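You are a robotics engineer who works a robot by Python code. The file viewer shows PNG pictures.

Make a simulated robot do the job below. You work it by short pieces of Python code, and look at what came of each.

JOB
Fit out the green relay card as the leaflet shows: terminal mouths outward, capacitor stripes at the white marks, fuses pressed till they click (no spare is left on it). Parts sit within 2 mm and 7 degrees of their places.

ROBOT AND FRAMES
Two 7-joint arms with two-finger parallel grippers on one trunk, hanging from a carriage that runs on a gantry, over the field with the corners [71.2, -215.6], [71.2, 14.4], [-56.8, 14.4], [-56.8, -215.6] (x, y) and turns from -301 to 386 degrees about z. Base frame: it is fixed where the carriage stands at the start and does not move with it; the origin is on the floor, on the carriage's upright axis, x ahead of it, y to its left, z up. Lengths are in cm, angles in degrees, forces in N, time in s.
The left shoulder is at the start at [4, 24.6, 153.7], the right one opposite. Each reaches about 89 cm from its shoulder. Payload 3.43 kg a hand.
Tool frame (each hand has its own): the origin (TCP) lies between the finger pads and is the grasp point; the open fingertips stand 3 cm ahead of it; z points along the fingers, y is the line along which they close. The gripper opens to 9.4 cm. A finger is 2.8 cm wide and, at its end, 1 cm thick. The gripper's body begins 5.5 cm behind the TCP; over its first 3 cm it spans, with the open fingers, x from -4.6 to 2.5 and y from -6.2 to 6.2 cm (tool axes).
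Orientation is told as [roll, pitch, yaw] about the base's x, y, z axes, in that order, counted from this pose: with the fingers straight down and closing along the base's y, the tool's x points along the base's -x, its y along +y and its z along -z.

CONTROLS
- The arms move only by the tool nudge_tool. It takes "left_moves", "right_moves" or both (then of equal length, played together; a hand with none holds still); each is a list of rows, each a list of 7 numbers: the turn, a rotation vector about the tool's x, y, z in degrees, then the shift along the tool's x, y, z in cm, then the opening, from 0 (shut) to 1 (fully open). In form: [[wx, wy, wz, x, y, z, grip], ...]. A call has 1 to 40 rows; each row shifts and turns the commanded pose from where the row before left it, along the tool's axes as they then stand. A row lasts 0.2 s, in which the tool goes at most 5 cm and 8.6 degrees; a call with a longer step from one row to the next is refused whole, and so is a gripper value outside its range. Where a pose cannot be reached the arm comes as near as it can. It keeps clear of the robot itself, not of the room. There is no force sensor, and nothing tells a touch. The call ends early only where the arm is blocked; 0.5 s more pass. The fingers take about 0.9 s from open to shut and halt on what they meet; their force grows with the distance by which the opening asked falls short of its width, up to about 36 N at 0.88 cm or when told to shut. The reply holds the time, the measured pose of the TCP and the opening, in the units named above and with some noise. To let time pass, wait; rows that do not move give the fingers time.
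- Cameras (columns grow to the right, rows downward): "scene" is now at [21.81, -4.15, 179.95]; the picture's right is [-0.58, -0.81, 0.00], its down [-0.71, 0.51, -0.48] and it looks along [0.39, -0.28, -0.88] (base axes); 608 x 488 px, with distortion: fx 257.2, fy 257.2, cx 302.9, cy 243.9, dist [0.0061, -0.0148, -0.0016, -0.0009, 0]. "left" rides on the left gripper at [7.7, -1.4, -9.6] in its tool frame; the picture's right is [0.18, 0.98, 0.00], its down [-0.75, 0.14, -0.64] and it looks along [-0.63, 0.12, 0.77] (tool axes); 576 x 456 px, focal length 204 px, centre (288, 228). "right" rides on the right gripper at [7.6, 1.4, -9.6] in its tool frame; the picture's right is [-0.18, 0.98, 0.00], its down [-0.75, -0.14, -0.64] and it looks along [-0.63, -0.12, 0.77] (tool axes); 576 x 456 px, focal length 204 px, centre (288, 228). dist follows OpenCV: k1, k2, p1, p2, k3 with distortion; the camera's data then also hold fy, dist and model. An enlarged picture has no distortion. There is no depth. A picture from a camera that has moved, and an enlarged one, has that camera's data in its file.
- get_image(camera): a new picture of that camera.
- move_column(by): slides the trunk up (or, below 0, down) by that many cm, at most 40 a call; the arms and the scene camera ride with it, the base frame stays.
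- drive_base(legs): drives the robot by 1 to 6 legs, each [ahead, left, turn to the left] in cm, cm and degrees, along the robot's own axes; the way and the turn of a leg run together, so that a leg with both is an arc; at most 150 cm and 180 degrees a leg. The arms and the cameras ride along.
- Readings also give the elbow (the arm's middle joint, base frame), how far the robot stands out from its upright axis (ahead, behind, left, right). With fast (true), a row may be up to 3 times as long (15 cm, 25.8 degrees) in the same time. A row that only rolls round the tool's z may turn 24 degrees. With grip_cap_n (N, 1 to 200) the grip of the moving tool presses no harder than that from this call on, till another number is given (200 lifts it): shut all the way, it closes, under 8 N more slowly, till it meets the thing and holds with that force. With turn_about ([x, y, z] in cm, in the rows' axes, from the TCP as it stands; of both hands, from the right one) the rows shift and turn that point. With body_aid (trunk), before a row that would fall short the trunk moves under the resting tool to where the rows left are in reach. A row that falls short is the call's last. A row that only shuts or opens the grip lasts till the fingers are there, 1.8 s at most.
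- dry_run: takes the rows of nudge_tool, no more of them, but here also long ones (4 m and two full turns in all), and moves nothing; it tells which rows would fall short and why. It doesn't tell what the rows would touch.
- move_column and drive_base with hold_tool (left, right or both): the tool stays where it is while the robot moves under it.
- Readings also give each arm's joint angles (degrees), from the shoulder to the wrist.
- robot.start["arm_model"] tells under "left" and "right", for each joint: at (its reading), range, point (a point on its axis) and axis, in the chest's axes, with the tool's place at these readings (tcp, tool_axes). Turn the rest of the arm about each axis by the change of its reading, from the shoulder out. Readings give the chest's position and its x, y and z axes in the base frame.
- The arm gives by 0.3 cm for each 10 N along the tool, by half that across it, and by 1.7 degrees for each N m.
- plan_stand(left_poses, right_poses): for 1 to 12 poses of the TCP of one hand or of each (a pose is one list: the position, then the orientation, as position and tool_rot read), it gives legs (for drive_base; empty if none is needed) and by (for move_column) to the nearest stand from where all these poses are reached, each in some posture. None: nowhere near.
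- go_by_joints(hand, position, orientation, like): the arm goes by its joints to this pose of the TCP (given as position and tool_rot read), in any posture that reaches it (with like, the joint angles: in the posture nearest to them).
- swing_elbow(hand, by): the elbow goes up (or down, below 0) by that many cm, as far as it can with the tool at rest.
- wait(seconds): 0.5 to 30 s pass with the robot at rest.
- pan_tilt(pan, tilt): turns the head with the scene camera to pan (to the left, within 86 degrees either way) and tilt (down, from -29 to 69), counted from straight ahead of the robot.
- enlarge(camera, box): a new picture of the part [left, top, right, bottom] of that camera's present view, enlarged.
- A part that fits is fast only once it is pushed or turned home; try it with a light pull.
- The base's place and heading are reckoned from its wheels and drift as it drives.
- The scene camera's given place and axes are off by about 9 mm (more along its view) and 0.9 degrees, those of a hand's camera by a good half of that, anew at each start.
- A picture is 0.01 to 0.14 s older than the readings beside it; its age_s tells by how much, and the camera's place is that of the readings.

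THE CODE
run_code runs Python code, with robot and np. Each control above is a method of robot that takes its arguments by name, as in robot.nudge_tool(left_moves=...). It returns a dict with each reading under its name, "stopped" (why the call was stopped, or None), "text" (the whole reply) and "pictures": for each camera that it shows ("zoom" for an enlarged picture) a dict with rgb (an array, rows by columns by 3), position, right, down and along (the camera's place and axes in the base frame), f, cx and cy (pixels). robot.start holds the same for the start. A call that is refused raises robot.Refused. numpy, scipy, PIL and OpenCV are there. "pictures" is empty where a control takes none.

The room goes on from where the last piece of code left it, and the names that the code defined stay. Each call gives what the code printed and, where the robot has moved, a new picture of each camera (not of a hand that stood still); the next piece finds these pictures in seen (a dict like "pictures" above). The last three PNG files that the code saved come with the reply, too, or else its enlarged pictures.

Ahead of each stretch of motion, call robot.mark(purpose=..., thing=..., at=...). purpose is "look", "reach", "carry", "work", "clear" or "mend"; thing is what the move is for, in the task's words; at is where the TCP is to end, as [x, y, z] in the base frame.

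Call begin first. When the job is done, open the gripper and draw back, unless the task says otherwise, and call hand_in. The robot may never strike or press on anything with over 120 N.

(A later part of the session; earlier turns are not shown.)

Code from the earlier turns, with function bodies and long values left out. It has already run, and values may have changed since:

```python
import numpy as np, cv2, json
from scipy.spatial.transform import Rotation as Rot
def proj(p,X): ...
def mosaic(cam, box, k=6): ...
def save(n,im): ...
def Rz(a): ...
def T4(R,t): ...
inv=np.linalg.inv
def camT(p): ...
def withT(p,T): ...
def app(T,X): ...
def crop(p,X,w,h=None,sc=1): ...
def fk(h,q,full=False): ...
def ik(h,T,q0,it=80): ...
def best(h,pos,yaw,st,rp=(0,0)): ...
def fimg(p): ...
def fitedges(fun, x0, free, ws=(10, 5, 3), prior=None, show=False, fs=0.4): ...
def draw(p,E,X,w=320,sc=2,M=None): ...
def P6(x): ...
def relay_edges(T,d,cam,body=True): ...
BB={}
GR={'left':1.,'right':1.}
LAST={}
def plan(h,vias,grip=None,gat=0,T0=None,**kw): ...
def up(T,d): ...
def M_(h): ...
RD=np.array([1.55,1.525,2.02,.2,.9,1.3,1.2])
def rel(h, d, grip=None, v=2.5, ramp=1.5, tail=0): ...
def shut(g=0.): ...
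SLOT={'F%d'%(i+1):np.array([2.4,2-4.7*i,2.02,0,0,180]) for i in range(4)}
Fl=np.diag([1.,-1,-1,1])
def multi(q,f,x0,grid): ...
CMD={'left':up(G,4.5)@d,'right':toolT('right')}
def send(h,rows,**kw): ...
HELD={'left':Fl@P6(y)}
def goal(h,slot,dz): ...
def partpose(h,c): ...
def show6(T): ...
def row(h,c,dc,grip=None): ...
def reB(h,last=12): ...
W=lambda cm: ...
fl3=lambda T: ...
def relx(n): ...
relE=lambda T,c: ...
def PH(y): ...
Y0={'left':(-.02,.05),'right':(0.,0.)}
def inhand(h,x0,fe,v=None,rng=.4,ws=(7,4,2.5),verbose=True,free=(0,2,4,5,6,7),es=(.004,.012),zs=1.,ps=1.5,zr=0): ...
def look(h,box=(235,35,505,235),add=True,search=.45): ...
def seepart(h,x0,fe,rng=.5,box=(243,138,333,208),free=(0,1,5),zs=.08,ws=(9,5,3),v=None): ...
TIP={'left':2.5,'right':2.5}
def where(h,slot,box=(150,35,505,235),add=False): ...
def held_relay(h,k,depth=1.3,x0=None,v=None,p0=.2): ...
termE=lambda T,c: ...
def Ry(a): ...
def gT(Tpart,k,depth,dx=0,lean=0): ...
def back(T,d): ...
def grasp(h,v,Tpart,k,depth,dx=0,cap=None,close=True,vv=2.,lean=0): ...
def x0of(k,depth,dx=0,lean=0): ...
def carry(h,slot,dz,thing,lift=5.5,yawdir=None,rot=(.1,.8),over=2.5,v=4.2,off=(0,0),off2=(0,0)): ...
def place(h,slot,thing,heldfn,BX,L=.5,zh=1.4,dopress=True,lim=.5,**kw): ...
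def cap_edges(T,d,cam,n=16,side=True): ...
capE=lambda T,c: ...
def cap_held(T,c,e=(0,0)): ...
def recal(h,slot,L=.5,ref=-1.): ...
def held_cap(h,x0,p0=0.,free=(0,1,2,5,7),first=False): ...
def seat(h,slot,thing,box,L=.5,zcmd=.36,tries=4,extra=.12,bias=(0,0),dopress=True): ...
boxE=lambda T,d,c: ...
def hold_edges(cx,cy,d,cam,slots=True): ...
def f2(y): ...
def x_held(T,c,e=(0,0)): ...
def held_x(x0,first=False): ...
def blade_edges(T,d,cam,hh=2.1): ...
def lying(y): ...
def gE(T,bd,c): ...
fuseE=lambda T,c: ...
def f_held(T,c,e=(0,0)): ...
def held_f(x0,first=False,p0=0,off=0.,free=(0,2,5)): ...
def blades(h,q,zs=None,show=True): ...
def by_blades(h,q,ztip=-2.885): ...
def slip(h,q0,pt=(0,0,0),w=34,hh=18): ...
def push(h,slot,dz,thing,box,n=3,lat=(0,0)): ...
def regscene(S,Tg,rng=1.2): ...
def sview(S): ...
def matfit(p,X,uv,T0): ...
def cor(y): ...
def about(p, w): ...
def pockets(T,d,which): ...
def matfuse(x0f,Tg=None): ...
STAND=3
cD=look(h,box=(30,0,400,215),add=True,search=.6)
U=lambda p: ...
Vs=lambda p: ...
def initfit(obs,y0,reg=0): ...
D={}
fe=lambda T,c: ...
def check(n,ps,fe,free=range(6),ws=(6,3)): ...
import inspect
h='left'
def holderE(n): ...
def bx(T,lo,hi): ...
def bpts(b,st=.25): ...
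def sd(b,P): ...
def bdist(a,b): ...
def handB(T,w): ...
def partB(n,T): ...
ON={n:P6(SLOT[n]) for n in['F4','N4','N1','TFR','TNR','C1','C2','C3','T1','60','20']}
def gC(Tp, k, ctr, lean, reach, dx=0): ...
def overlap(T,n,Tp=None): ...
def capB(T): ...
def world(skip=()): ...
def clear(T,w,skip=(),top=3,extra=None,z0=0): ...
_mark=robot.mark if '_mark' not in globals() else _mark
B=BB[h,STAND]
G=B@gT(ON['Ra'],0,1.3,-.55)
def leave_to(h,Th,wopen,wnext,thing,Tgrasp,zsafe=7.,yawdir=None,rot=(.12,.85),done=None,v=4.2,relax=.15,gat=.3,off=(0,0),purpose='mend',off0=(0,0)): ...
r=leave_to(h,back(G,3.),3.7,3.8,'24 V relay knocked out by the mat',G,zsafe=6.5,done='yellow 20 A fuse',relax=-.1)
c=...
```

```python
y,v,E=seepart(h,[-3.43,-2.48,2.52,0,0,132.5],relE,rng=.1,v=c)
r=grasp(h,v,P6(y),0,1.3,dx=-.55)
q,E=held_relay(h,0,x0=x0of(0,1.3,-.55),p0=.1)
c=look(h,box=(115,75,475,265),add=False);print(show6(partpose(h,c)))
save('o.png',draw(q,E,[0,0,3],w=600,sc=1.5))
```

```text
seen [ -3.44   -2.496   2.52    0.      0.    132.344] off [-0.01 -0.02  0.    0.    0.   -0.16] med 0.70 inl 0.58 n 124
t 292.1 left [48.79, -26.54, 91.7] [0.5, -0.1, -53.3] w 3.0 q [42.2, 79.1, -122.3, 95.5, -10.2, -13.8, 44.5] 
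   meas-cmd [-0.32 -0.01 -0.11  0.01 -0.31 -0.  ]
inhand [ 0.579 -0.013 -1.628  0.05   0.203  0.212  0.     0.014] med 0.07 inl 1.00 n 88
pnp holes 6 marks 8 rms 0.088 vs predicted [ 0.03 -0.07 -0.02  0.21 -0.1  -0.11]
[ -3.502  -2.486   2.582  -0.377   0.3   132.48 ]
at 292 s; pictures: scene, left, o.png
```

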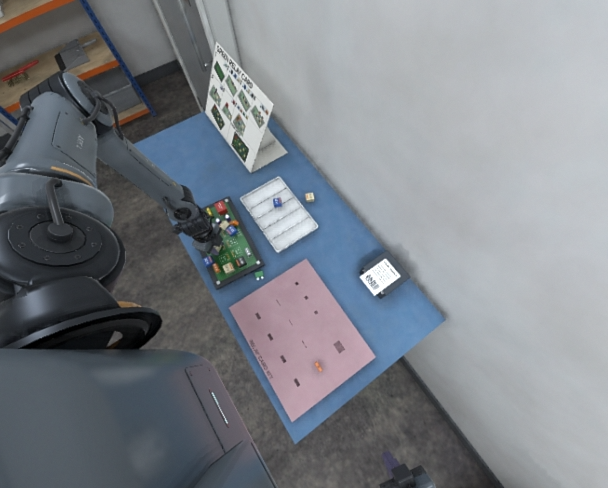

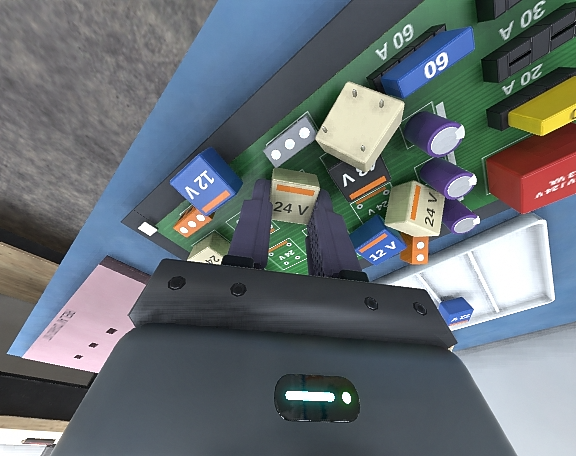

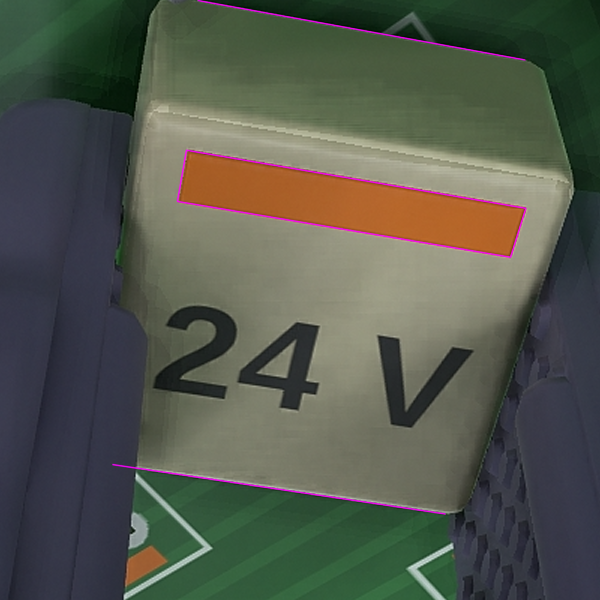

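```python
PUR=['mend']
def mk(default,thing,at): robot.mark(purpose=PUR[0] or default,thing=thing,at=at)
def carry(h,slot,dz,thing,lift=5.5,yawdir=None,rot=(.1,.8),over=2.5,v=4.2,off=(0,0),off2=(0,0)):
    Tg=goal(h,slot,dz);T0=CMD[h];z=max(Tg[2,3]+over,T0[2,3]+lift)
    rows=plan(h,[[*(T0[:2,3]+off),z],[*(Tg[:2,3]+off2),z],Tg],T0=T0,rot=rot,yawdir=yawdir,blend=2.5,ramp=2.5,v=v)
    t=robot.dry_run(**{h+'_moves':rows[:40]})['text']
    if 'every row' not in t: print(t);return None
    mk('carry',thing,fl3(goal(h,slot,0)))
    return send(h,rows)
def press(h,slot,thing,extra=.18,box=(235,35,505,235),lat=(0,0)):
    c,e=LAST['c'],LAST['e'];dz=-(e[2]+extra)
    mk('work',thing,fl3(up(CMD[h],dz)))
    send(h,[row(h,c,[lat[0],lat[1],dz/2]),row(h,c,[0,0,dz/2]),row(h,c,[0,0,0])])
    return where(h,slot,box=box)
yh=LAST['y'].copy();del ON['Ra']
ok=place(h,'F3','24 V relay, far row',lambda:held_relay(h,0,x0=yh,p0=.1),(145,35,505,235),lift=3.,over=1.5,rot=(.2,.85),v=3)
print(ok)
```

```text
t 294.5 left [54.45, -31.39, 92.68] [0.4, 0.3, -5.9] w 3.0 q [46.2, 75.7, -116.8, 99.7, -21.4, -19.3, 97.7] 
   meas-cmd [-0.39 -0.07 -0.04  0.13 -0.04 -0.14]
inhand [ 0.584 -0.013 -1.62   0.05   0.24   0.237  0.     0.014] med 0.07 inl 0.91 n 88
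pnp holes 15 marks 15 rms 0.051 vs predicted [ 0.02 -0.08 -0.03  0.11 -0.    0.05]
   part-slot [-0.117  0.074  1.506  0.308 -0.108  0.036]
t 295.3 left [54.46, -31.49, 91.91] [0.4, 0.2, -5.9] w 3.0 q [45.3, 74.3, -116.8, 98.1, -20.5, -18.9, 97.8] 
   meas-cmd [-0.33 -0.06 -0.09  0.03  0.04 -0.1 ]
pnp holes 15 marks 15 rms 0.053 vs predicted [-0.03 -0.17  0.1   0.09 -0.1  -0.12]
   part-slot [-0.084  0.022  0.713  0.268 -0.142 -0.072]
t 296.2 left [54.47, -31.59, 91.69] [0.4, 0.3, -5.9] w 3.0 q [45.1, 74.0, -116.7, 98.0, -20.6, -19.1, 98.0] 
   meas-cmd [-0.39  0.05 -0.02  0.28 -0.02 -0.28]
pnp holes 17 marks 15 rms 0.078 vs predicted [-0.02 -0.11  0.05  0.04  0.03 -0.05]
   part-slot [-0.123 -0.068  0.571  0.343 -0.024 -0.071]
t 297.0 left [54.57, -31.29, 91.22] [0.4, 0.3, -5.9] w 3.0 q [44.8, 73.4, -116.7, 96.9, -20.4, -18.5, 98.0] 
   meas-cmd [-0.28  0.1  -0.04  0.36 -0.04  0.07]
pnp holes 16 marks 14 rms 0.059 vs predicted [-0.01 -0.13  0.07  0.06  0.02 -0.01]
   part-slot [-0.023  0.014  0.121  0.229  0.044 -0.074]
t 297.7 left [54.64, -31.43, 91.19] [0.4, 0.4, -5.9] w 3.0 q [44.7, 73.2, -116.6, 96.7, -20.4, -18.5, 98.1] 
   meas-cmd [-0.29  0.15 -0.09  0.35 -0.04 -0.12]
pnp holes 16 marks 14 rms 0.061 vs predicted [-0.02 -0.13  0.09  0.07  0.02 -0.02]
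   part-slot [-0.021  0.029  0.081  0.25   0.092 -0.035]
False
at 298 s; pictures: scene, left, o.png
```

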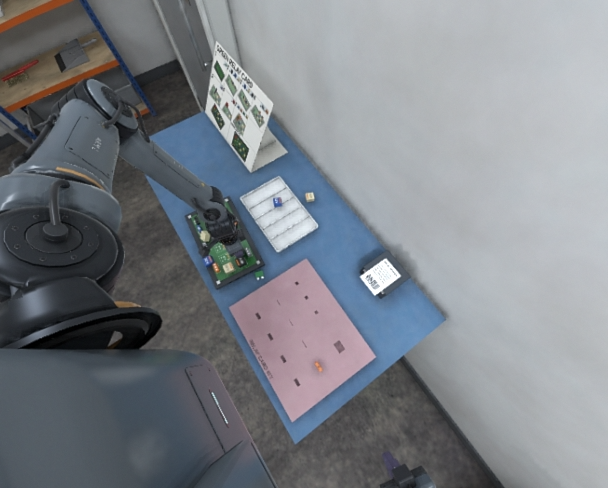

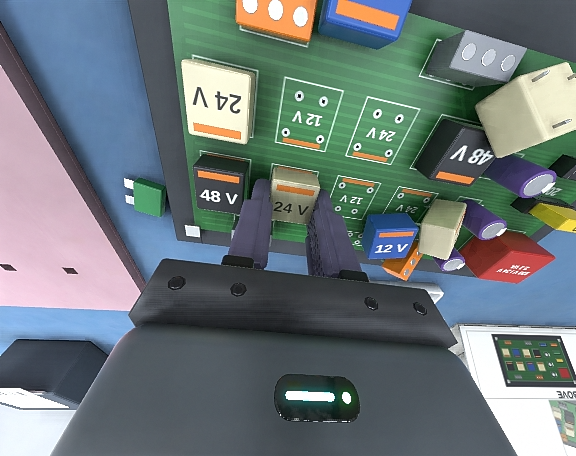

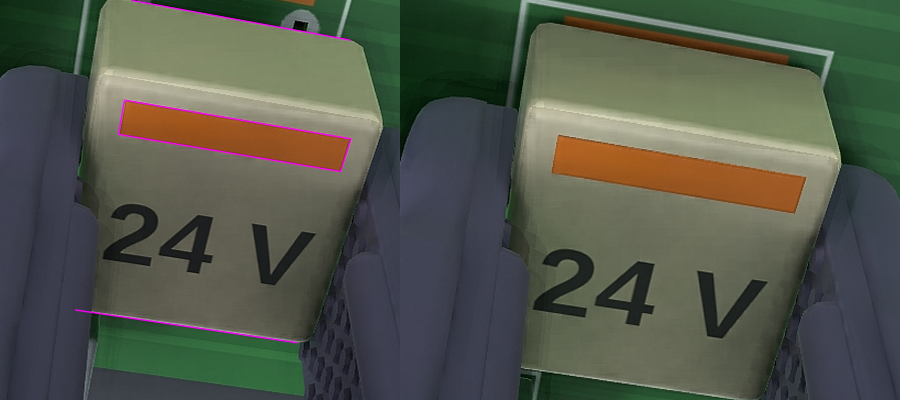

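```python
ON['F3']=P6(SLOT['F3']);reB(h,last=8);B=BB[h,STAND]
c=look(h,box=(205,0,565,215),add=False)
for n,fe_ in(('Re',relE),('Tg',termE),('Rd',relE)):
    y,inf=fitedges(lambda y:[(p,fe_(P6(y),p['position'])) for p in(c,cD)],D[n],range(6),ws=(6,3));print(n,y,(y-D[n]).round(2),inf['med'],inf['inl'])
cF3=c
G=B@gT(ON['Re'],90,1.3,.3);print(clear(gT(ON['Re'],90,1.3,.3),3.9,['Re']),clear(gT(P6(SLOT['N3']),90,1.3,.3),3.7,['Re']))
r=leave_to(h,back(G,3.),3.6,3.9,'12 V relay knocked out by the mat',G,zsafe=5.,done='24 V relay',rot=(.15,.92))
if r:
    c=look(h,box=(145,45,475,255))
    y,v,E=seepart(h,D['Re'],relE,rng=.2,v=c,free=(0,1,2,3,4,5))
    save('o.png',draw(v,E,y[:3],w=800,sc=1.2))
```

```text
B [ -5.647  52.298 -23.837  87.546]
pnp holes 17 marks 14 rms 0.155 vs predicted [-0.02 -0.13  0.04 -0.    0.02 -0.03]
Re [-7.733 -6.392  2.456  1.069 -7.423 -0.43 ] [-0.01  0.04 -0.05  1.06 -0.01 -0.17] 0.12452414118814481 0.9393939393939394
Tg [ -6.551  -0.431   1.898  -0.558  10.32  179.854] [ 0.02 -0.02 -0.04  1.75 -0.54  0.38] 0.7763016129342271 0.575
Rd [  4.295   0.664   2.508   0.052  -0.717 193.194] [ 0.   -0.01 -0.01 -0.62 -0.1  -0.18] 0.5920620647167384 0.6301369863013698
[(0.72, 'tip+', 'TNR'), (0.83, 'tip-', 'floor'), (1.47, 'tip+', 'floor')] [(0.31, 'tip-', 'TNR'), (0.4, 'tip+', 'F3'), (0.72, 'tip+', 'floor')]
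t 298.7 left [54.78, -31.24, 91.33] [0.1, 0.2, -5.7] w 3.62 q [44.7, 73.3, -116.5, 96.6, -20.3, -18.2, 98.0] 
   meas-cmd [-0.13 -0.11  0.05  0.06 -0.17 -0.2 ]
t 302.1 left [43.21, -29.17, 94.68] [7.5, 0.2, -95.9] w 3.9 q [33.2, 85.8, -124.9, 106.0, 9.7, -18.8, -7.1] 
   meas-cmd [-0.07  0.   -0.04 -0.01 -0.33 -0.04]
pnp holes 13 marks 16 rms 0.100 vs predicted [ 0.09 -0.07  0.03  0.22  0.05  0.02]
seen [-7.805 -6.277  2.548  0.004 -6.995 -0.145] off [-0.08  0.15  0.04 -0.01  0.42  0.11] med 0.08 inl 0.80 n 126
at 302 s; pictures: scene, left, o.png
```

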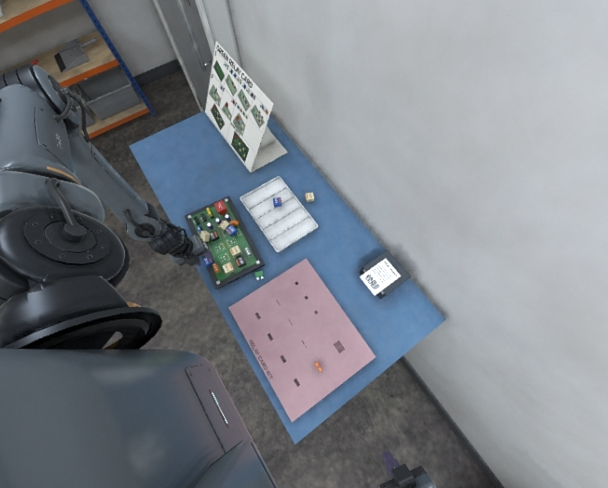

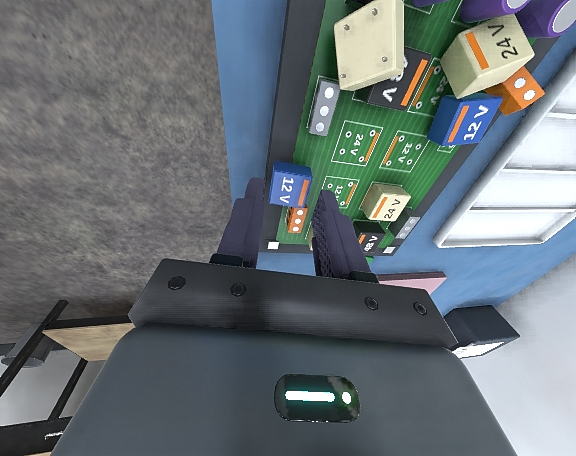

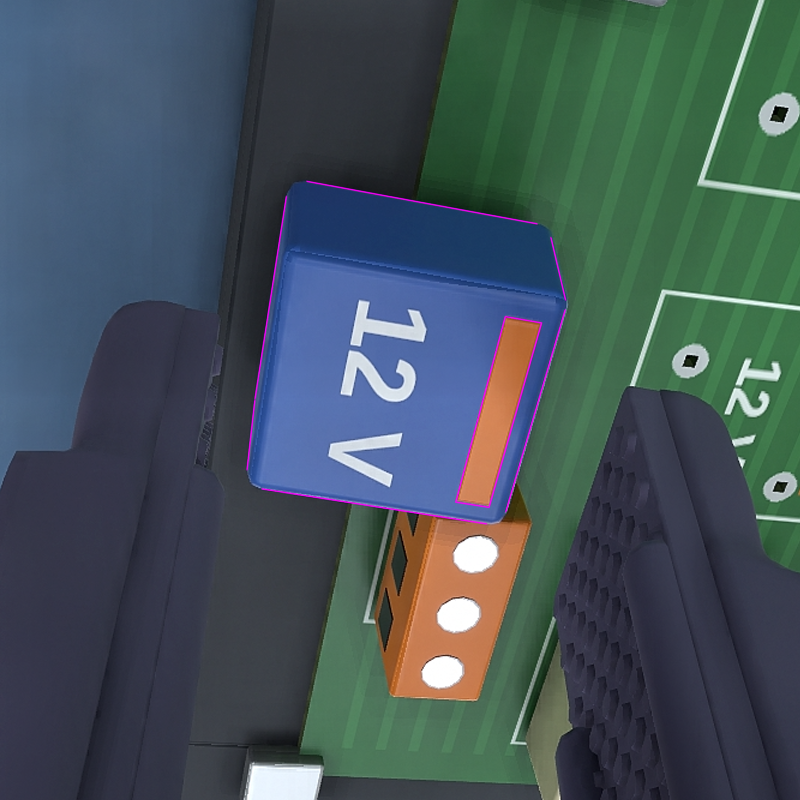

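```python
def fit2(x0,fe_,ps,free=range(6),ws=(6,3)):
    for p in ps:fimg(p)
    y,inf=fitedges(lambda y:[(p,fe_(P6(y),p['position'])) for p in ps],np.array(x0,float),free,ws=ws);print('fit2',y,(y-x0).round(2),'med %.2f inl %.2f'%(inf['med'],inf['inl']));return y
y=fit2(y,relE,[c,cF3,cD]);yRe=y
r=grasp(h,c,P6(y),90,1.3,dx=.3)
c=look(h,box=(145,45,475,255),add=False)
Tt=camT(c)@inv(M_(h));Hh=Fl@inv(Tt)@P6(yRe);xe=np.r_[Hh[:3,3],Rot.from_matrix(Hh[:3,:3]).as_euler('XYZ',degrees=True)];print('expected',xe)
def relay_held90(T,c,e=(0,0)):
    d=RD+np.array([e[1],e[1],e[1],0,-e[0],e[0],e[0]]);E=relay_edges(T,d,c);Tt=Fl@T
    for k,(a,b,ch) in E.items():
        if k[0]!='s' and abs(a[1])>1.3 and abs(b[1])>1.3 and a[1]*b[1]>0:E[k]=(a,b,'hide')
    return E
yy,q,E=inhand(h,xe,relay_held90,rng=.15,ps=.1,zs=.03)
save('o.png',draw(q,E,[0,0,3],w=700,sc=1.5))
```

```text
fit2 [-7.811 -6.264  2.57  -0.02  -7.147 -0.165] [-0.01  0.01  0.02 -0.02 -0.15 -0.02] med 0.25 inl 0.79
t 303.9 left [43.47, -28.95, 91.73] [7.0, -0.1, -95.9] w 3.03 q [31.4, 80.3, -124.7, 100.0, 10.4, -17.9, -4.0] 
   meas-cmd [ 0.15  0.02 -0.   -0.14 -0.37 -0.11]
pnp holes 13 marks 16 rms 0.104 vs predicted [-0.01 -0.08  0.01  0.21 -0.15 -0.07]
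expected [ -0.354  -0.192  -1.656  -0.211  -0.087 -89.968]
inhand [ -0.527  -0.013  -1.822   0.05    0.109 -89.803   0.002   0.02 ] med 0.06 inl 1.00 n 87
at 304 s; pictures: scene, left, o.png
```

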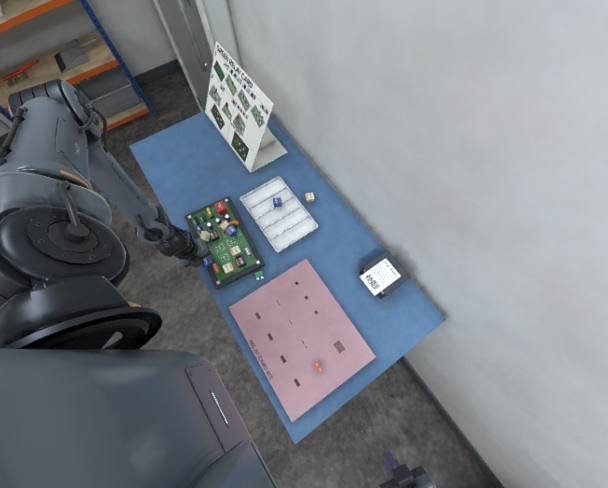

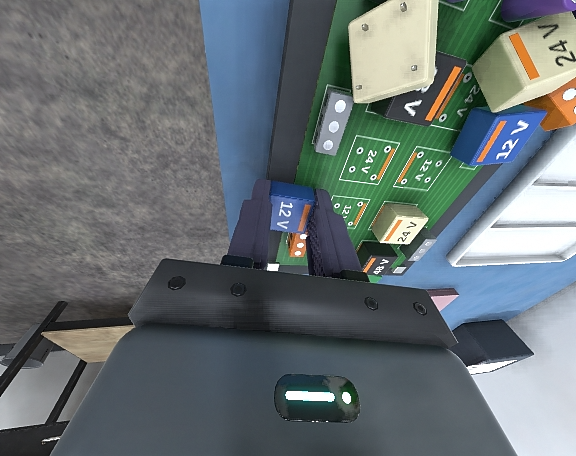

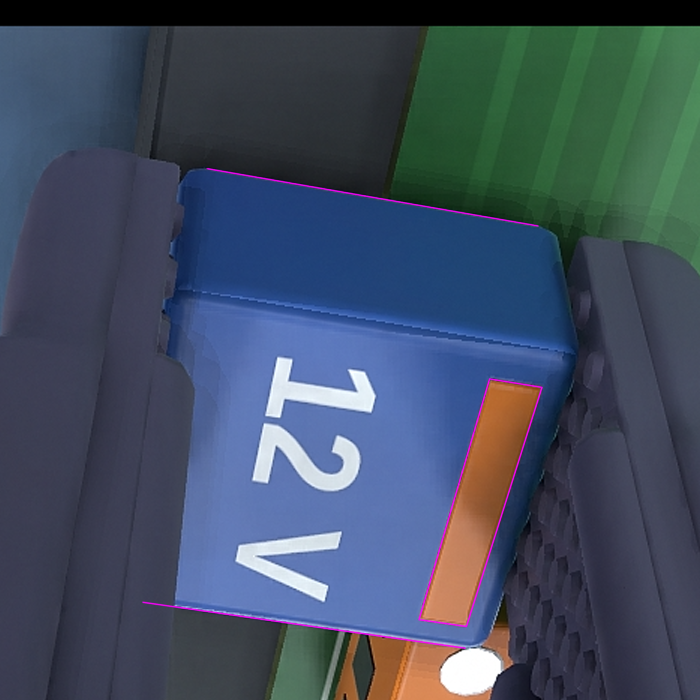

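```python
def held90(x0,p0=0.,corr_=-.025,zs=.05):
    a=np.array(x0,float);a[4]=p0
    y,q,E=inhand(h,a,relay_held90,rng=.1,ps=.1,zs=zs);HELD[h]=Fl@PH(y+np.array([.68,0,1,0,0,0])*corr_);LAST['y']=y;return q,E
q,E=held90(yy);yh=LAST['y'].copy();del ON['Re']
ok=place(h,'N3','12 V relay, near row',lambda:held90(yh),(145,45,505,255),lift=2.8,over=1.5,rot=(.1,.85),v=3)
print(ok)
```

```text
inhand [ -0.527  -0.013  -1.823   0.05    0.119 -89.808   0.002   0.02 ] med 0.05 inl 1.00 n 87
t 305.4 left [49.05, -30.56, 92.76] [0.0, 0.2, -95.8] w 3.03 q [39.3, 79.9, -117.0, 102.4, -13.4, -20.1, 3.1] 
   meas-cmd [ 0.12 -0.01 -0.02 -0.18 -0.3   0.01]
inhand [ -0.527  -0.013  -1.827   0.05    0.099 -89.819   0.002   0.022] med 0.03 inl 0.97 n 87
pnp holes 12 marks 12 rms 0.075 vs predicted [-0.04 -0.02  0.01  0.3  -0.09 -0.18]
   part-slot [-0.057  0.049  1.469 -0.022  0.119 -0.007]
t 306.3 left [49.08, -30.5, 91.96] [0.0, 0.2, -95.8] w 3.03 q [38.6, 78.5, -117.1, 100.8, -12.6, -19.7, 3.3] 
   meas-cmd [ 0.   -0.02 -0.04 -0.18 -0.39  0.15]
pnp holes 10 marks 12 rms 0.046 vs predicted [-0.01 -0.09 -0.02  0.32 -0.08 -0.28]
   part-slot [-0.097  0.065  0.627 -0.029  0.08  -0.012]
t 307.3 left [49.15, -30.58, 91.85] [0.1, 0.2, -95.8] w 3.03 q [38.5, 78.0, -117.0, 100.3, -12.6, -19.6, 3.5] 
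   meas-cmd [-0.03 -0.06 -0.1  -0.17 -0.32 -0.06]
pnp holes 10 marks 12 rms 0.046 vs predicted [ 0.02 -0.14 -0.    0.28 -0.19 -0.1 ]
   part-slot [ 0.017 -0.014  0.346 -0.048  0.08   0.001]
t 308.0 left [49.08, -30.52, 91.26] [0.0, 0.1, -95.8] w 3.03 q [38.1, 77.4, -117.0, 99.5, -12.2, -19.1, 3.6] 
   meas-cmd [-0.01 -0.16 -0.08 -0.03 -0.37 -0.14]
pnp holes 10 marks 10 rms 0.057 vs predicted [-0.01 -0.1  -0.02  0.3  -0.1  -0.01]
   part-slot [ 0.014 -0.014 -0.034 -0.17   0.08   0.017]
True
at 308 s; pictures: scene, left, o.png
```

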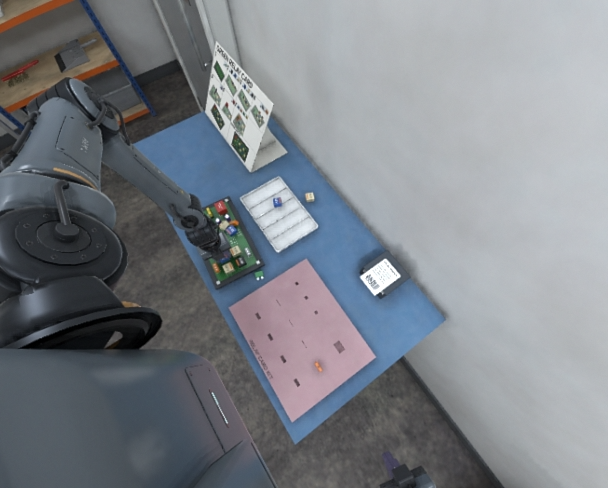

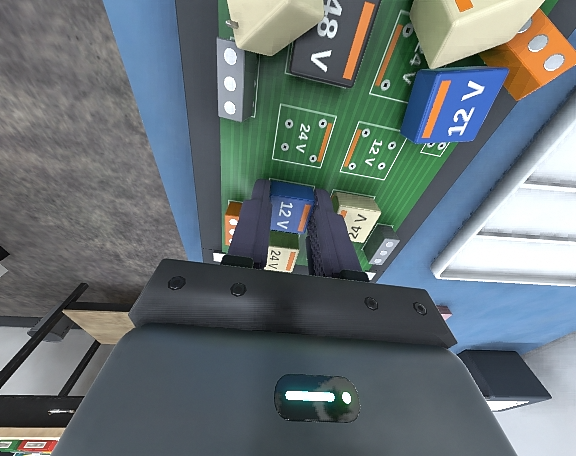

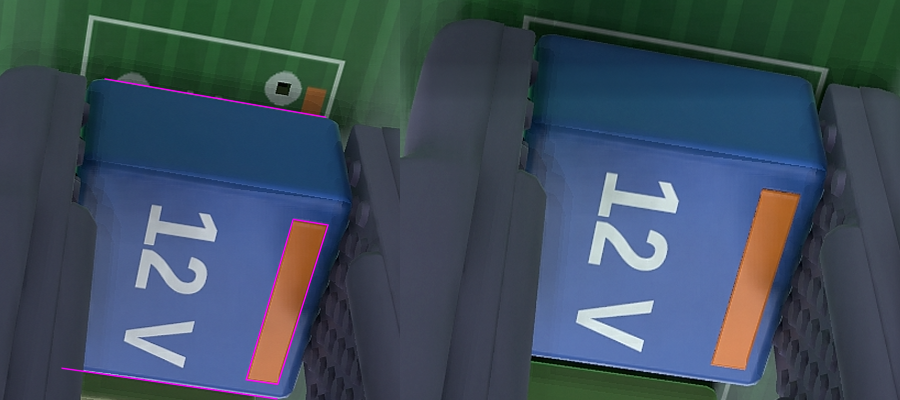

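```python
ON['N3']=P6(SLOT['N3'])
cN3=c=look(h,box=(205,0,575,215),add=False)
ims=[]
for n,fe_ in(('Rd',relE),('To',termE),('Rc',relE),('Tg',termE),('Rb',relE)):
    y=fit2(D[n],fe_,[cN3,cF3,cD]);D['_'+n]=y
    ims.append(np.vstack([draw(p,fe_(P6(y),p['position']),y[:3],w=320,sc=.55) for p in(cN3,cF3,cD)]))
save('o.png',np.hstack(ims))
```

```text
pnp holes 10 marks 10 rms 0.057 vs predicted [-0.01 -0.11 -0.02  0.3  -0.1  -0.01]
fit2 [  4.289   0.663   2.521   0.905  -0.552 192.983] [-0.   -0.01  0.    0.23  0.07 -0.39] med 0.77 inl 0.60
fit2 [  5.762   3.37    2.486 -35.901  -0.122  54.291] [-0.02 -0.01  0.01 -0.17 -0.67  0.34] med 0.48 inl 0.72
fit2 [  2.261   4.66    2.532  47.456  -0.581 208.901] [ 0.02 -0.01 -0.04  0.01  0.7   0.07] med 0.61 inl 0.61
fit2 [ -6.547  -0.426   1.891  -0.386  10.121 179.837] [ 0.02 -0.02 -0.05  1.92 -0.74  0.37] med 0.95 inl 0.52
fit2 [ -4.364   2.958   1.631 220.815 -21.271 -68.838] [ 0.01  0.01 -0.02  0.9  -0.05  0.52] med 0.52 inl 0.74
at 308 s; pictures: o.png
```

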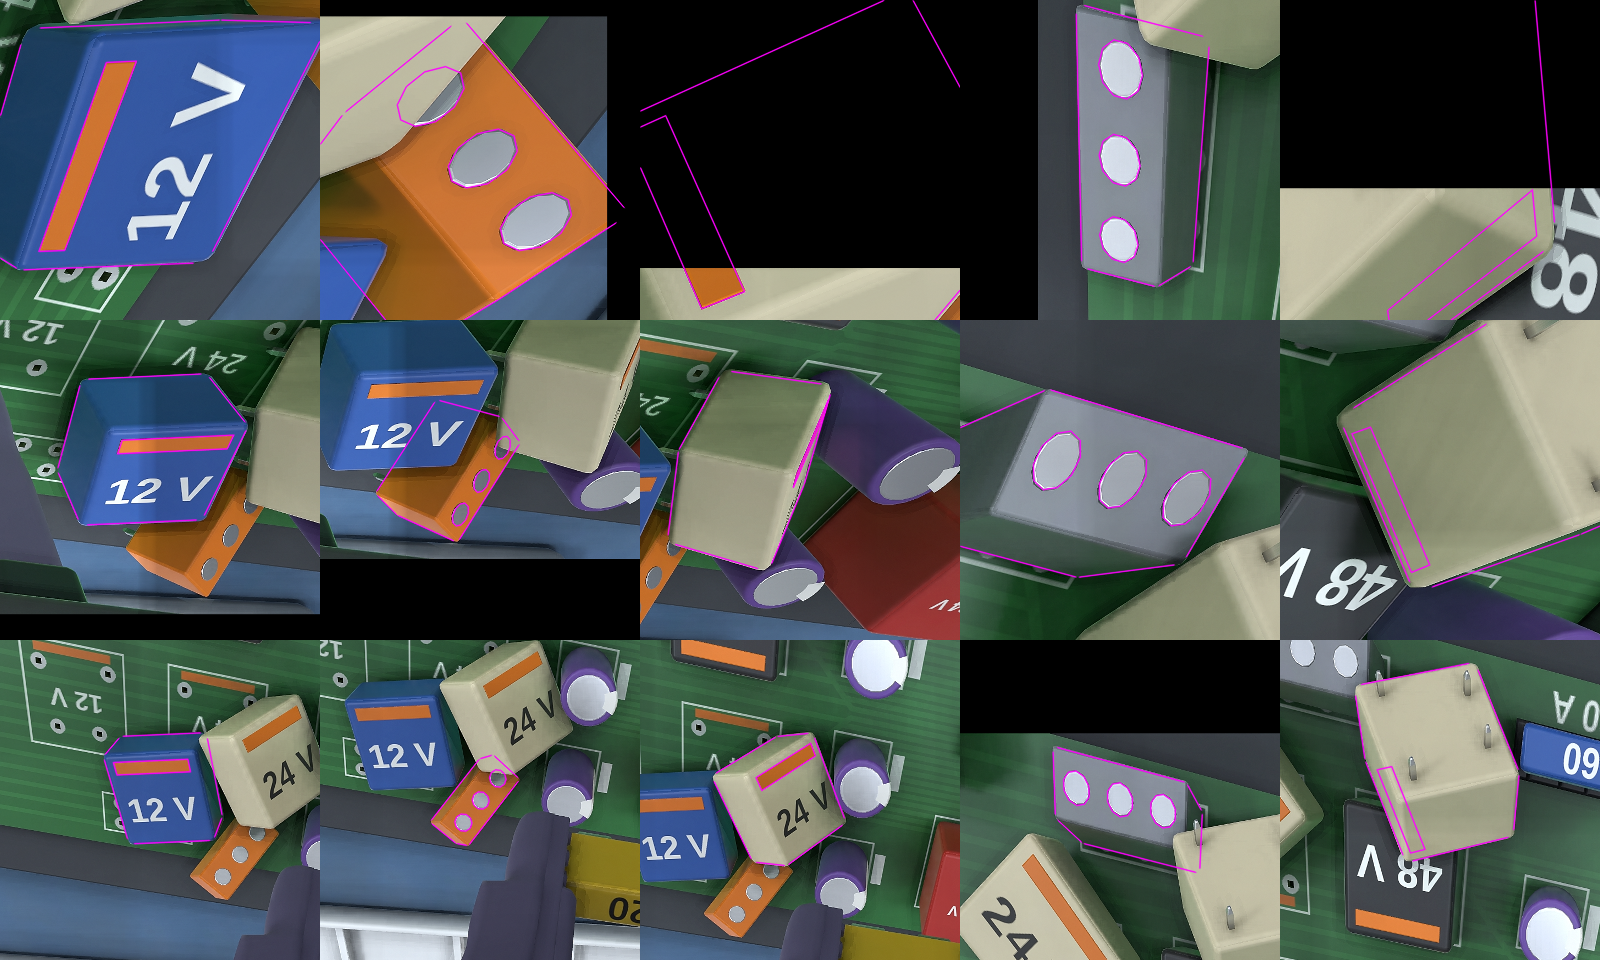

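```python
for n in('Rd','To','Rc','Tg','Rb'):D[n]=D.pop('_'+n);ON[n]=P6(D[n])
D['Rd'][3:5]=0;ON['Rd']=P6(D['Rd'])
reB(h,last=8);B=BB[h,STAND]
Gc=gT(ON['Rd'],-90,1.2,-1.25);G=B@Gc;print(clear(Gc,3.6,['Rd']),clear(gT(P6(SLOT['F2']),-90,1.2,-1.25),3.6,['Rd']))
r=leave_to(h,back(G,3.),3.5,3.6,'12 V relay knocked out by the mat',G,zsafe=5.,done='12 V relay',rot=(.15,.92),v=3.5)
if r:
    c=look(h,box=(85,45,445,255))
    y=fit2(D['Rd'],relE,[c,cN3,cF3],free=(0,1,5))
    save('o.png',draw(c,relE(P6(y),c['position']),y[:3],w=800,sc=1.2))
    print(show6(inv(Gc)@camT(c)@inv(M_(h))))
```

```text
B [ -5.64   52.214 -23.866  87.524]
[(0.21, 'tip+', 'To'), (0.97, 'fin+', 'To'), (1.32, 'tip+', 'floor')] [(0.58, 'tip-', 'F3'), (0.58, 'tip+', 'F3'), (0.69, 'tip-', 'N3')]
t 308.9 left [49.06, -30.54, 91.27] [0.2, 0.2, -95.7] w 3.52 q [38.1, 77.4, -117.0, 99.6, -12.2, -19.4, 3.6] 
   meas-cmd [ 0.04 -0.07 -0.08 -0.17 -0.29  0.03]
t 310.6 left [56.62, -24.81, 94.93] [0.2, 0.1, -82.7] w 3.52 q [44.3, 81.0, -108.7, 94.2, -26.1, -10.4, 15.1] 
   meas-cmd [-0.18  0.01 -0.17 -0.03 -0.11 -0.12]
pnp holes 7 marks 12 rms 0.037 vs predicted [ 0.05 -0.13  0.13  0.12 -0.16 -0.02]
fit2 [  4.297   0.666   2.521   0.      0.    193.057] [0.01 0.   0.   0.   0.   0.07] med 0.79 inl 0.55
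[ 0.125 -0.053 -3.028 -0.156  0.053  0.007]
at 311 s; pictures: scene, left, o.png
```

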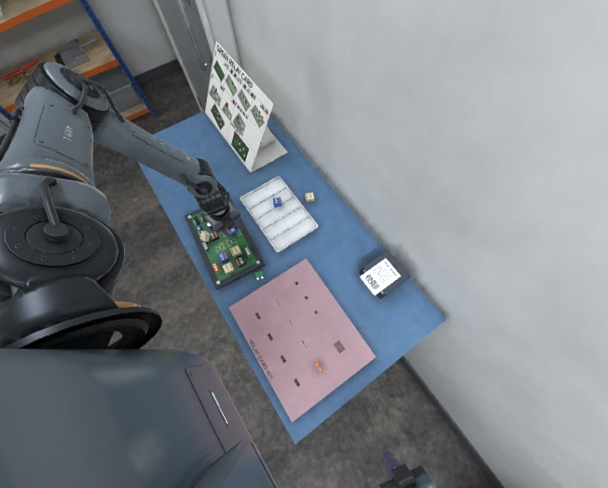

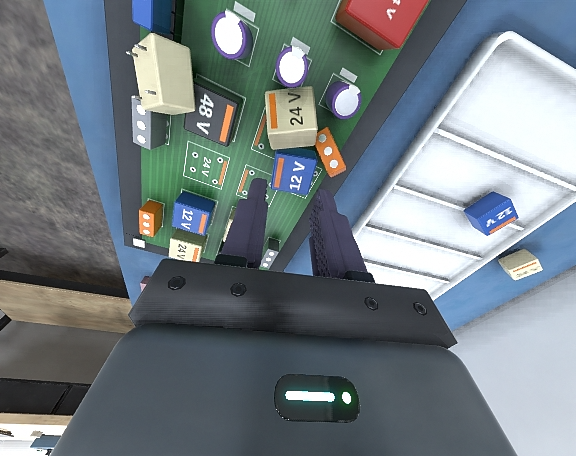

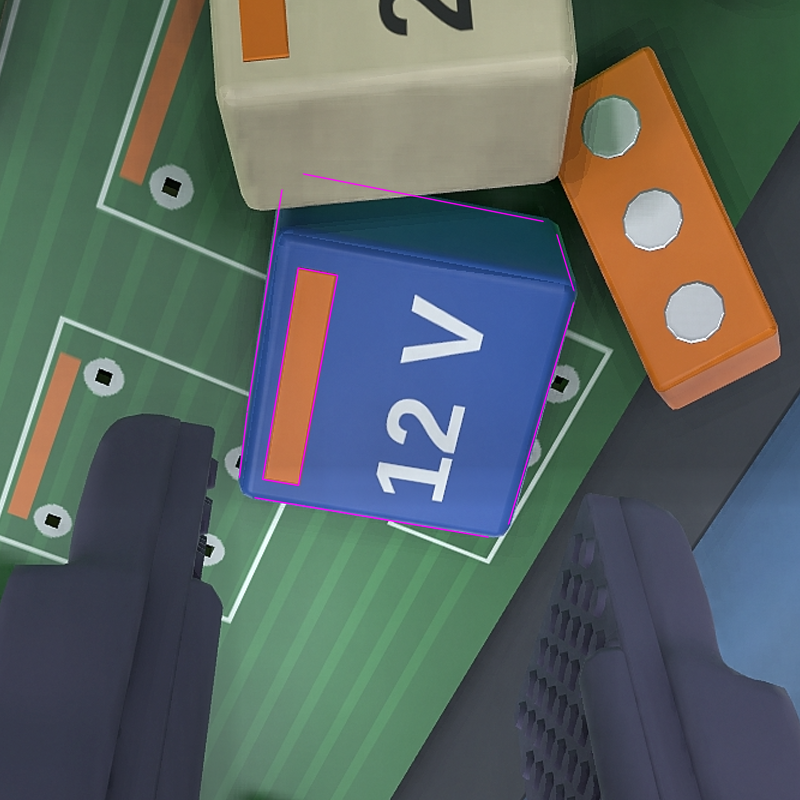

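```python
Gc=gT(P6(y),-90,1.25,-1.3);yRd=y
Tt=camT(c)@inv(M_(h));send(h,rel(h,inv(Tt)@back(Gc,1.45),v=1.5))
c=look(h,box=(85,45,445,255),add=False);Tt=camT(c)@inv(M_(h));d=show6(inv(Gc)@Tt);print(d)
if abs(d[1])<.16:
    send(h,rel(h,inv(Tt)@Gc,v=1.)+[[0,0,0,0,0,0,GR[h]]]+shut())
    c=look(h,box=(85,45,445,255),add=False)
    Tt=camT(c)@inv(M_(h));Hh=Fl@inv(Tt)@P6(yRd);xe=np.r_[Hh[:3,3],Rot.from_matrix(Hh[:3,:3]).as_euler('XYZ',degrees=True)];print('expected',xe)
    q,E=held90(xe,p0=xe[4])
    save('o.png',np.hstack([draw(q,E,[0,0,3],w=700,sc=1.3),crop(c,D['To'][:3],700,700,1.)]))
```

```text
t 311.6 left [56.36, -24.94, 93.37] [0.2, 0.1, -82.7] w 3.52 q [42.7, 78.6, -109.0, 91.5, -24.2, -9.9, 15.3] 
   meas-cmd [-0.36  0.15 -0.03  0.02 -0.24 -0.08]
pnp holes 5 marks 11 rms 0.041 vs predicted [-0.   -0.13  0.01  0.06 -0.12 -0.09]
[ 0.034 -0.194 -1.499 -0.114  0.068  0.057]
at 312 s; pictures: scene, left, 2063_zoom.png, 2064_zoom.png, 2065_zoom.png
```

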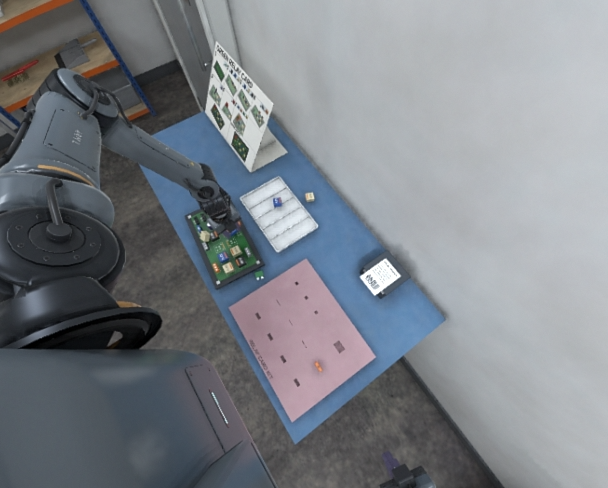

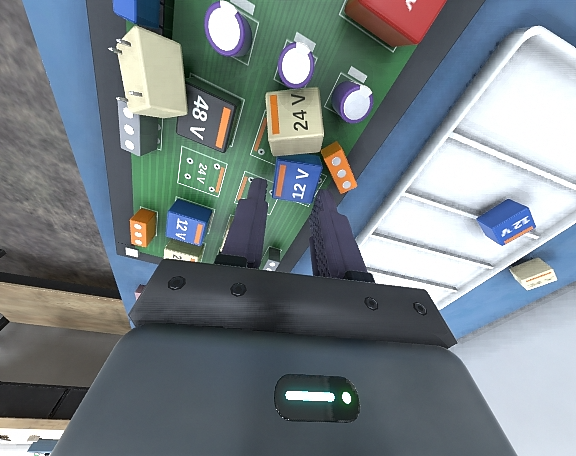

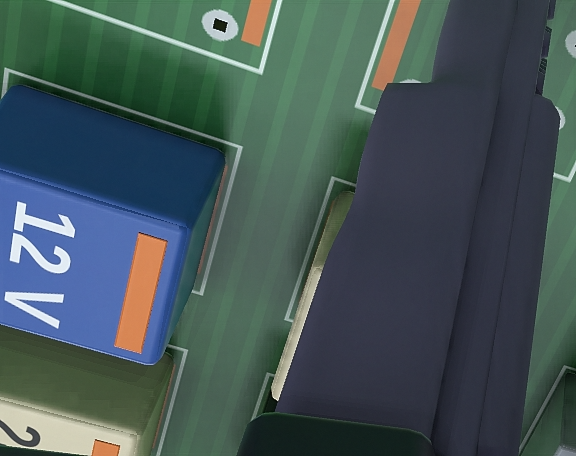

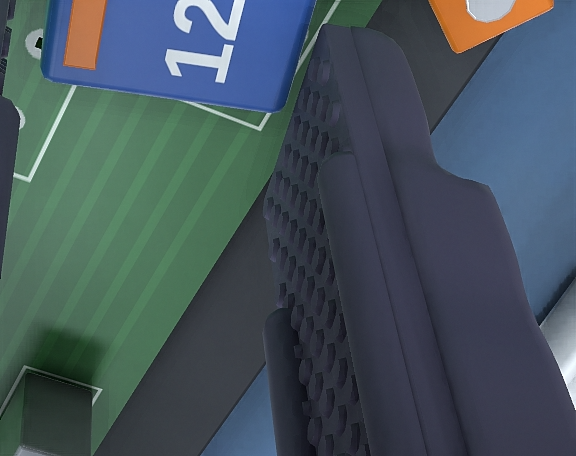

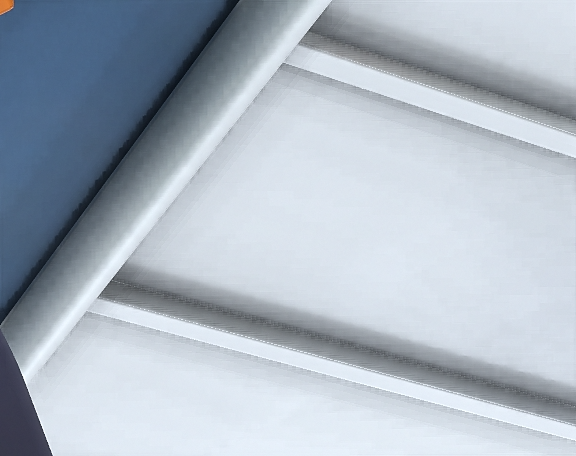

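```python
d=(inv(Tt)@Gc)[:3,3]
send(h,[[0,0,0,d[0],d[1]*1.1,.15,GR[h]],[0,0,0,0,0,(d[2]-.15)/2,GR[h]],[0,0,0,0,0,(d[2]-.15)/2,GR[h]],[0,0,0,0,0,0,GR[h]]]+shut())
c=look(h,box=(85,45,445,255),add=False)
Tt=camT(c)@inv(M_(h));Hh=Fl@inv(Tt)@P6(yRd);xe=np.r_[Hh[:3,3],Rot.from_matrix(Hh[:3,:3]).as_euler('XYZ',degrees=True)];print('expected',xe)
q,E=held90(xe,p0=xe[4])
save('o.png',np.hstack([draw(q,E,[0,0,3],w=700,sc=1.3),crop(c,D['To'][:3],700,700,1.)]))
```

```text
t 313.7 left [56.78, -24.85, 91.79] [-0.2, -0.3, -82.6] w 3.07 q [41.5, 75.8, -109.1, 88.0, -23.3, -8.5, 15.6] 
   meas-cmd [ 0.06 -0.31 -0.02  0.11 -0.32 -0.08]
pnp holes 7 marks 11 rms 0.080 vs predicted [ 0.06 -0.08  0.06  0.12 -0.04  0.02]
expected [ 1.317  0.024 -1.688 -0.252 -0.308 90.064]
inhand [ 1.16  -0.013 -2.002  0.05  -0.321 93.422  0.037  0.067] med 0.06 inl 0.97 n 65
at 314 s; pictures: scene, left, o.png
```

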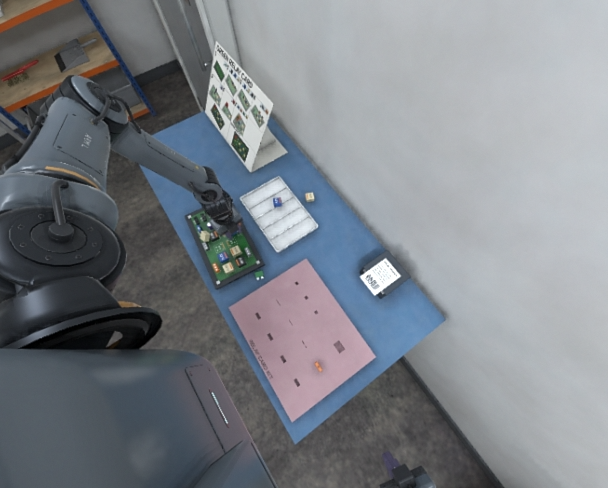

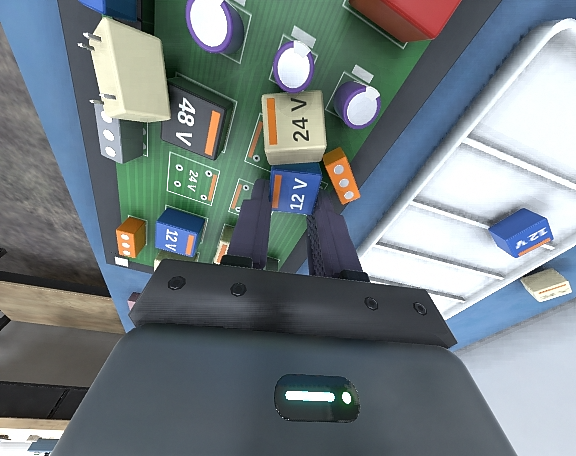

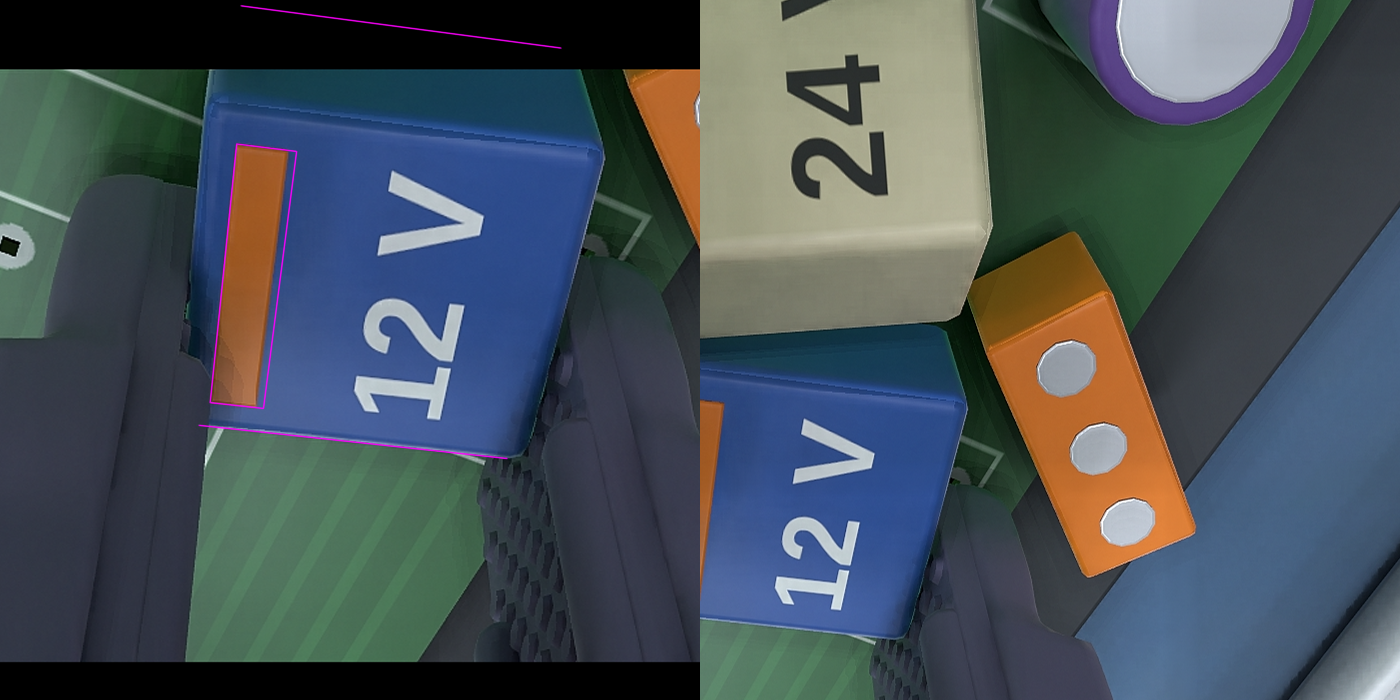

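```python
def rel_off(T,c,e=(0,0)):
    d=RD+np.array([e[1],e[1],e[1],0,-e[0],e[0],e[0]]);E=relay_edges(T,d,c);o={}
    for k,(a,b,ch) in E.items():
        if k[0]!='s':
            if max(a[1],b[1])<0 and abs(a[1])>1.3 and abs(b[1])>1.3 and abs(a[1]-b[1])>1:continue
            if abs(a[1])>1.3 and abs(b[1])>1.3 and a[1]*b[1]>0 and abs(a[0]-b[0])>1:
                a,b=(a,b) if a[0]>b[0] else(b,a);b=a+(b-a)*np.clip((a[0]-1.5)/(a[0]-b[0]),.05,1)
        o[k]=(a,b,ch)
    return o
def held_gen(x0,fe_,box=(243,140,333,215),free=(0,1,2,4,5),pri=(1,1,.05,1,.15,10),rng=.1):
    v=mosaic(h,list(box));q=withT(v,M_(h));fimg(q);x0=np.array(x0,float)[:6]
    f=lambda y:[(q,fe_(Fl@PH(y),q['position']))]
    g=np.arange(-rng,rng+.01,.05);y=multi(q,f,x0,[np.array([a,b,0,0,0,0]) for a in g for b in g])
    y,inf=fitedges(f,y,free,ws=(7,4,2.5),prior=lambda y:np.repeat((y-x0)/pri*.1,4))
    print('held',y,'med %.2f inl %.2f n %d'%(inf['med'],inf['inl'],inf['n']));HELD[h]=Fl@PH(y);LAST['y']=y;return q,f(y)[0][1]
fo=lambda T,c_:rel_off(T,c_,(0.002,.016))
q,E=held_gen([1.317,0,-1.69,.05,-.3,93.3],fo,pri=(1,1,.02,1,.15,10))
print(show6(partpose(h,c)))
yT=np.array([6.3,3.,2.3,0,0,50.])
obs=[]
u0=proj(c,D['To'][:3])[0]-350
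for X,uv in(([0,1,0],(1066-700,368)),([0,0,0],(1098-700,448)),([0,-1,0],(1127-700,521)),([.6,1.5,-1.75],(1074-700,234)),([-.6,1.5,-1.75],(968-700,283))):obs.append((c,X,u0+uv))
yT,rs=initfit(obs,yT);print(yT,rs)
yT=fit2(yT,termE,[c]);print(np.round(P6(yT)[:3,2],2),bpts(partB('To',P6(yT)))[:,2].min())
yc=fit2(D['Rc'],relE,[c])
save('o.png',np.hstack([draw(q,E,[0.7,0,3],w=700,sc=1.2),draw(c,termE(P6(yT),c['position']),yT[:3],w=700,sc=1.3)]))
```

```text
held [ 1.379  0.043 -1.621  0.05  -0.489 93.598] med 0.16 inl 0.96 n 136
[   4.265    0.722    2.588   -0.199   -0.29  -163.41 ]
[ 6.862  2.622  2.327  0.528 -0.185 52.139] 1.7
fit2 [ 6.843  2.635  2.362 -0.221 -0.178 52.426] [-0.02  0.01  0.04 -0.75  0.01  0.29] med 0.39 inl 0.86
[-0. -0.  1.] 0.5441544610905846
fit2 [  2.351   4.604   2.7    42.948  -1.58  207.627] [ 0.09 -0.06  0.17 -4.51 -1.   -1.27] med 0.09 inl 0.76
at 314 s; pictures: o.png
```

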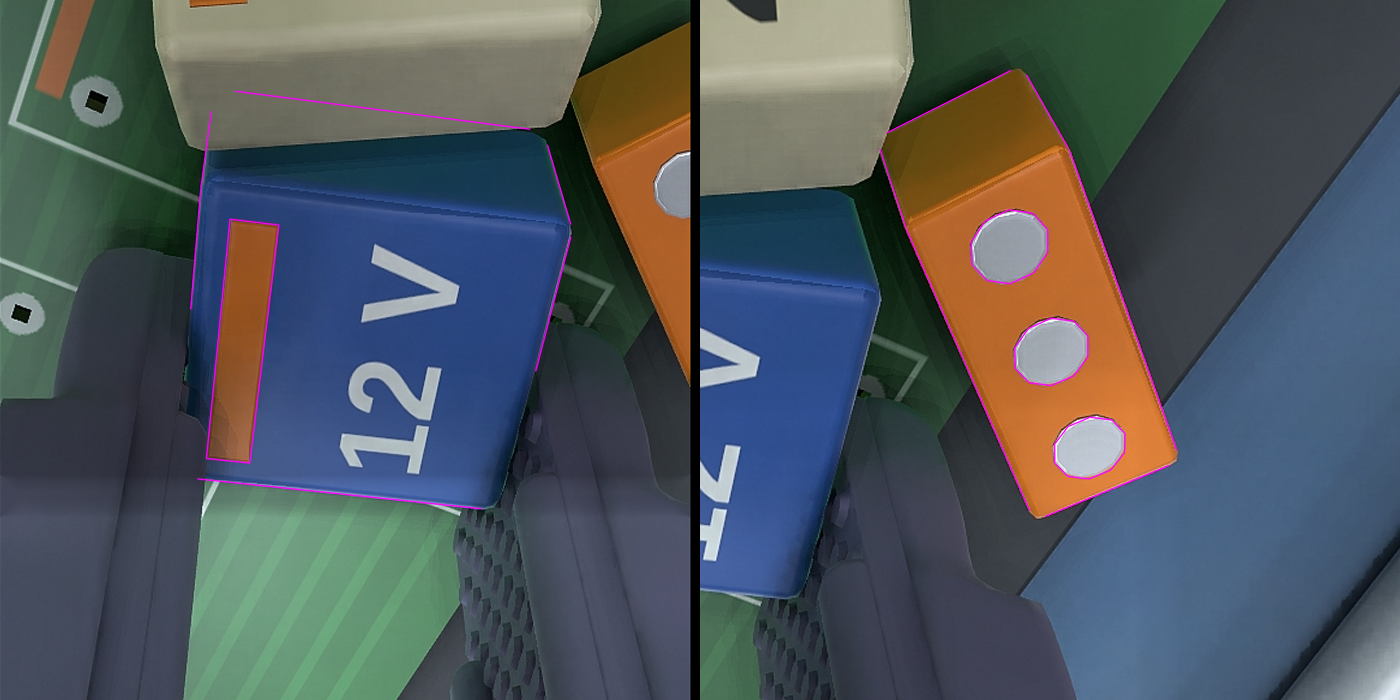

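```python
D['To']=np.array([6.85,2.625,2.32,0,0,52.4]);ON['To']=P6(D['To']);del ON['Rd']
yh=np.array([1.33,.035,-1.69,.05,-.4,93.6]);HELD[h]=Fl@PH(yh)
Tg_=goal(h,SLOT['F2'],1.3);p0=CMD[h][:3,3]
mk('carry','12 V relay, far row',fl3(goal(h,SLOT['F2'],0)))
rows=plan(h,[p0+B[:3,:3]@[-.05,-.8,.35],Tg_],T0=CMD[h],rot=(.3,1),blend=1,v=1.3,ramp=1.5);send(h,rows)
BX=(85,45,445,255)
q,E=held_gen(yh,fo,pri=(1,1,.005,1,.15,10))
c,e=where(h,SLOT['F2'],box=BX,add=True)
save('o.png',np.hstack([draw(q,E,[0.7,0,3],w=700,sc=1.2),crop(c,[3,3,1],700,700,.7)]))
```

```text
t 315.2 left [53.98, -28.13, 92.64] [0.2, -0.1, -99.3] w 3.07 q [40.4, 78.2, -110.9, 96.0, -20.4, -14.3, 0.0] 
   meas-cmd [-0.09  0.13  0.11 -0.08 -0.27  0.04]
held [ 1.378  0.042 -1.617  0.05  -0.349 93.563] med 0.17 inl 0.88 n 155
pnp holes 11 marks 11 rms 0.078 vs predicted [-0.05  0.01 -0.01  0.09 -0.09 -0.15]
   part-slot [-0.194  0.157  1.396  0.017 -0.107 -0.132]
at 315 s; pictures: scene, left, o.png
```

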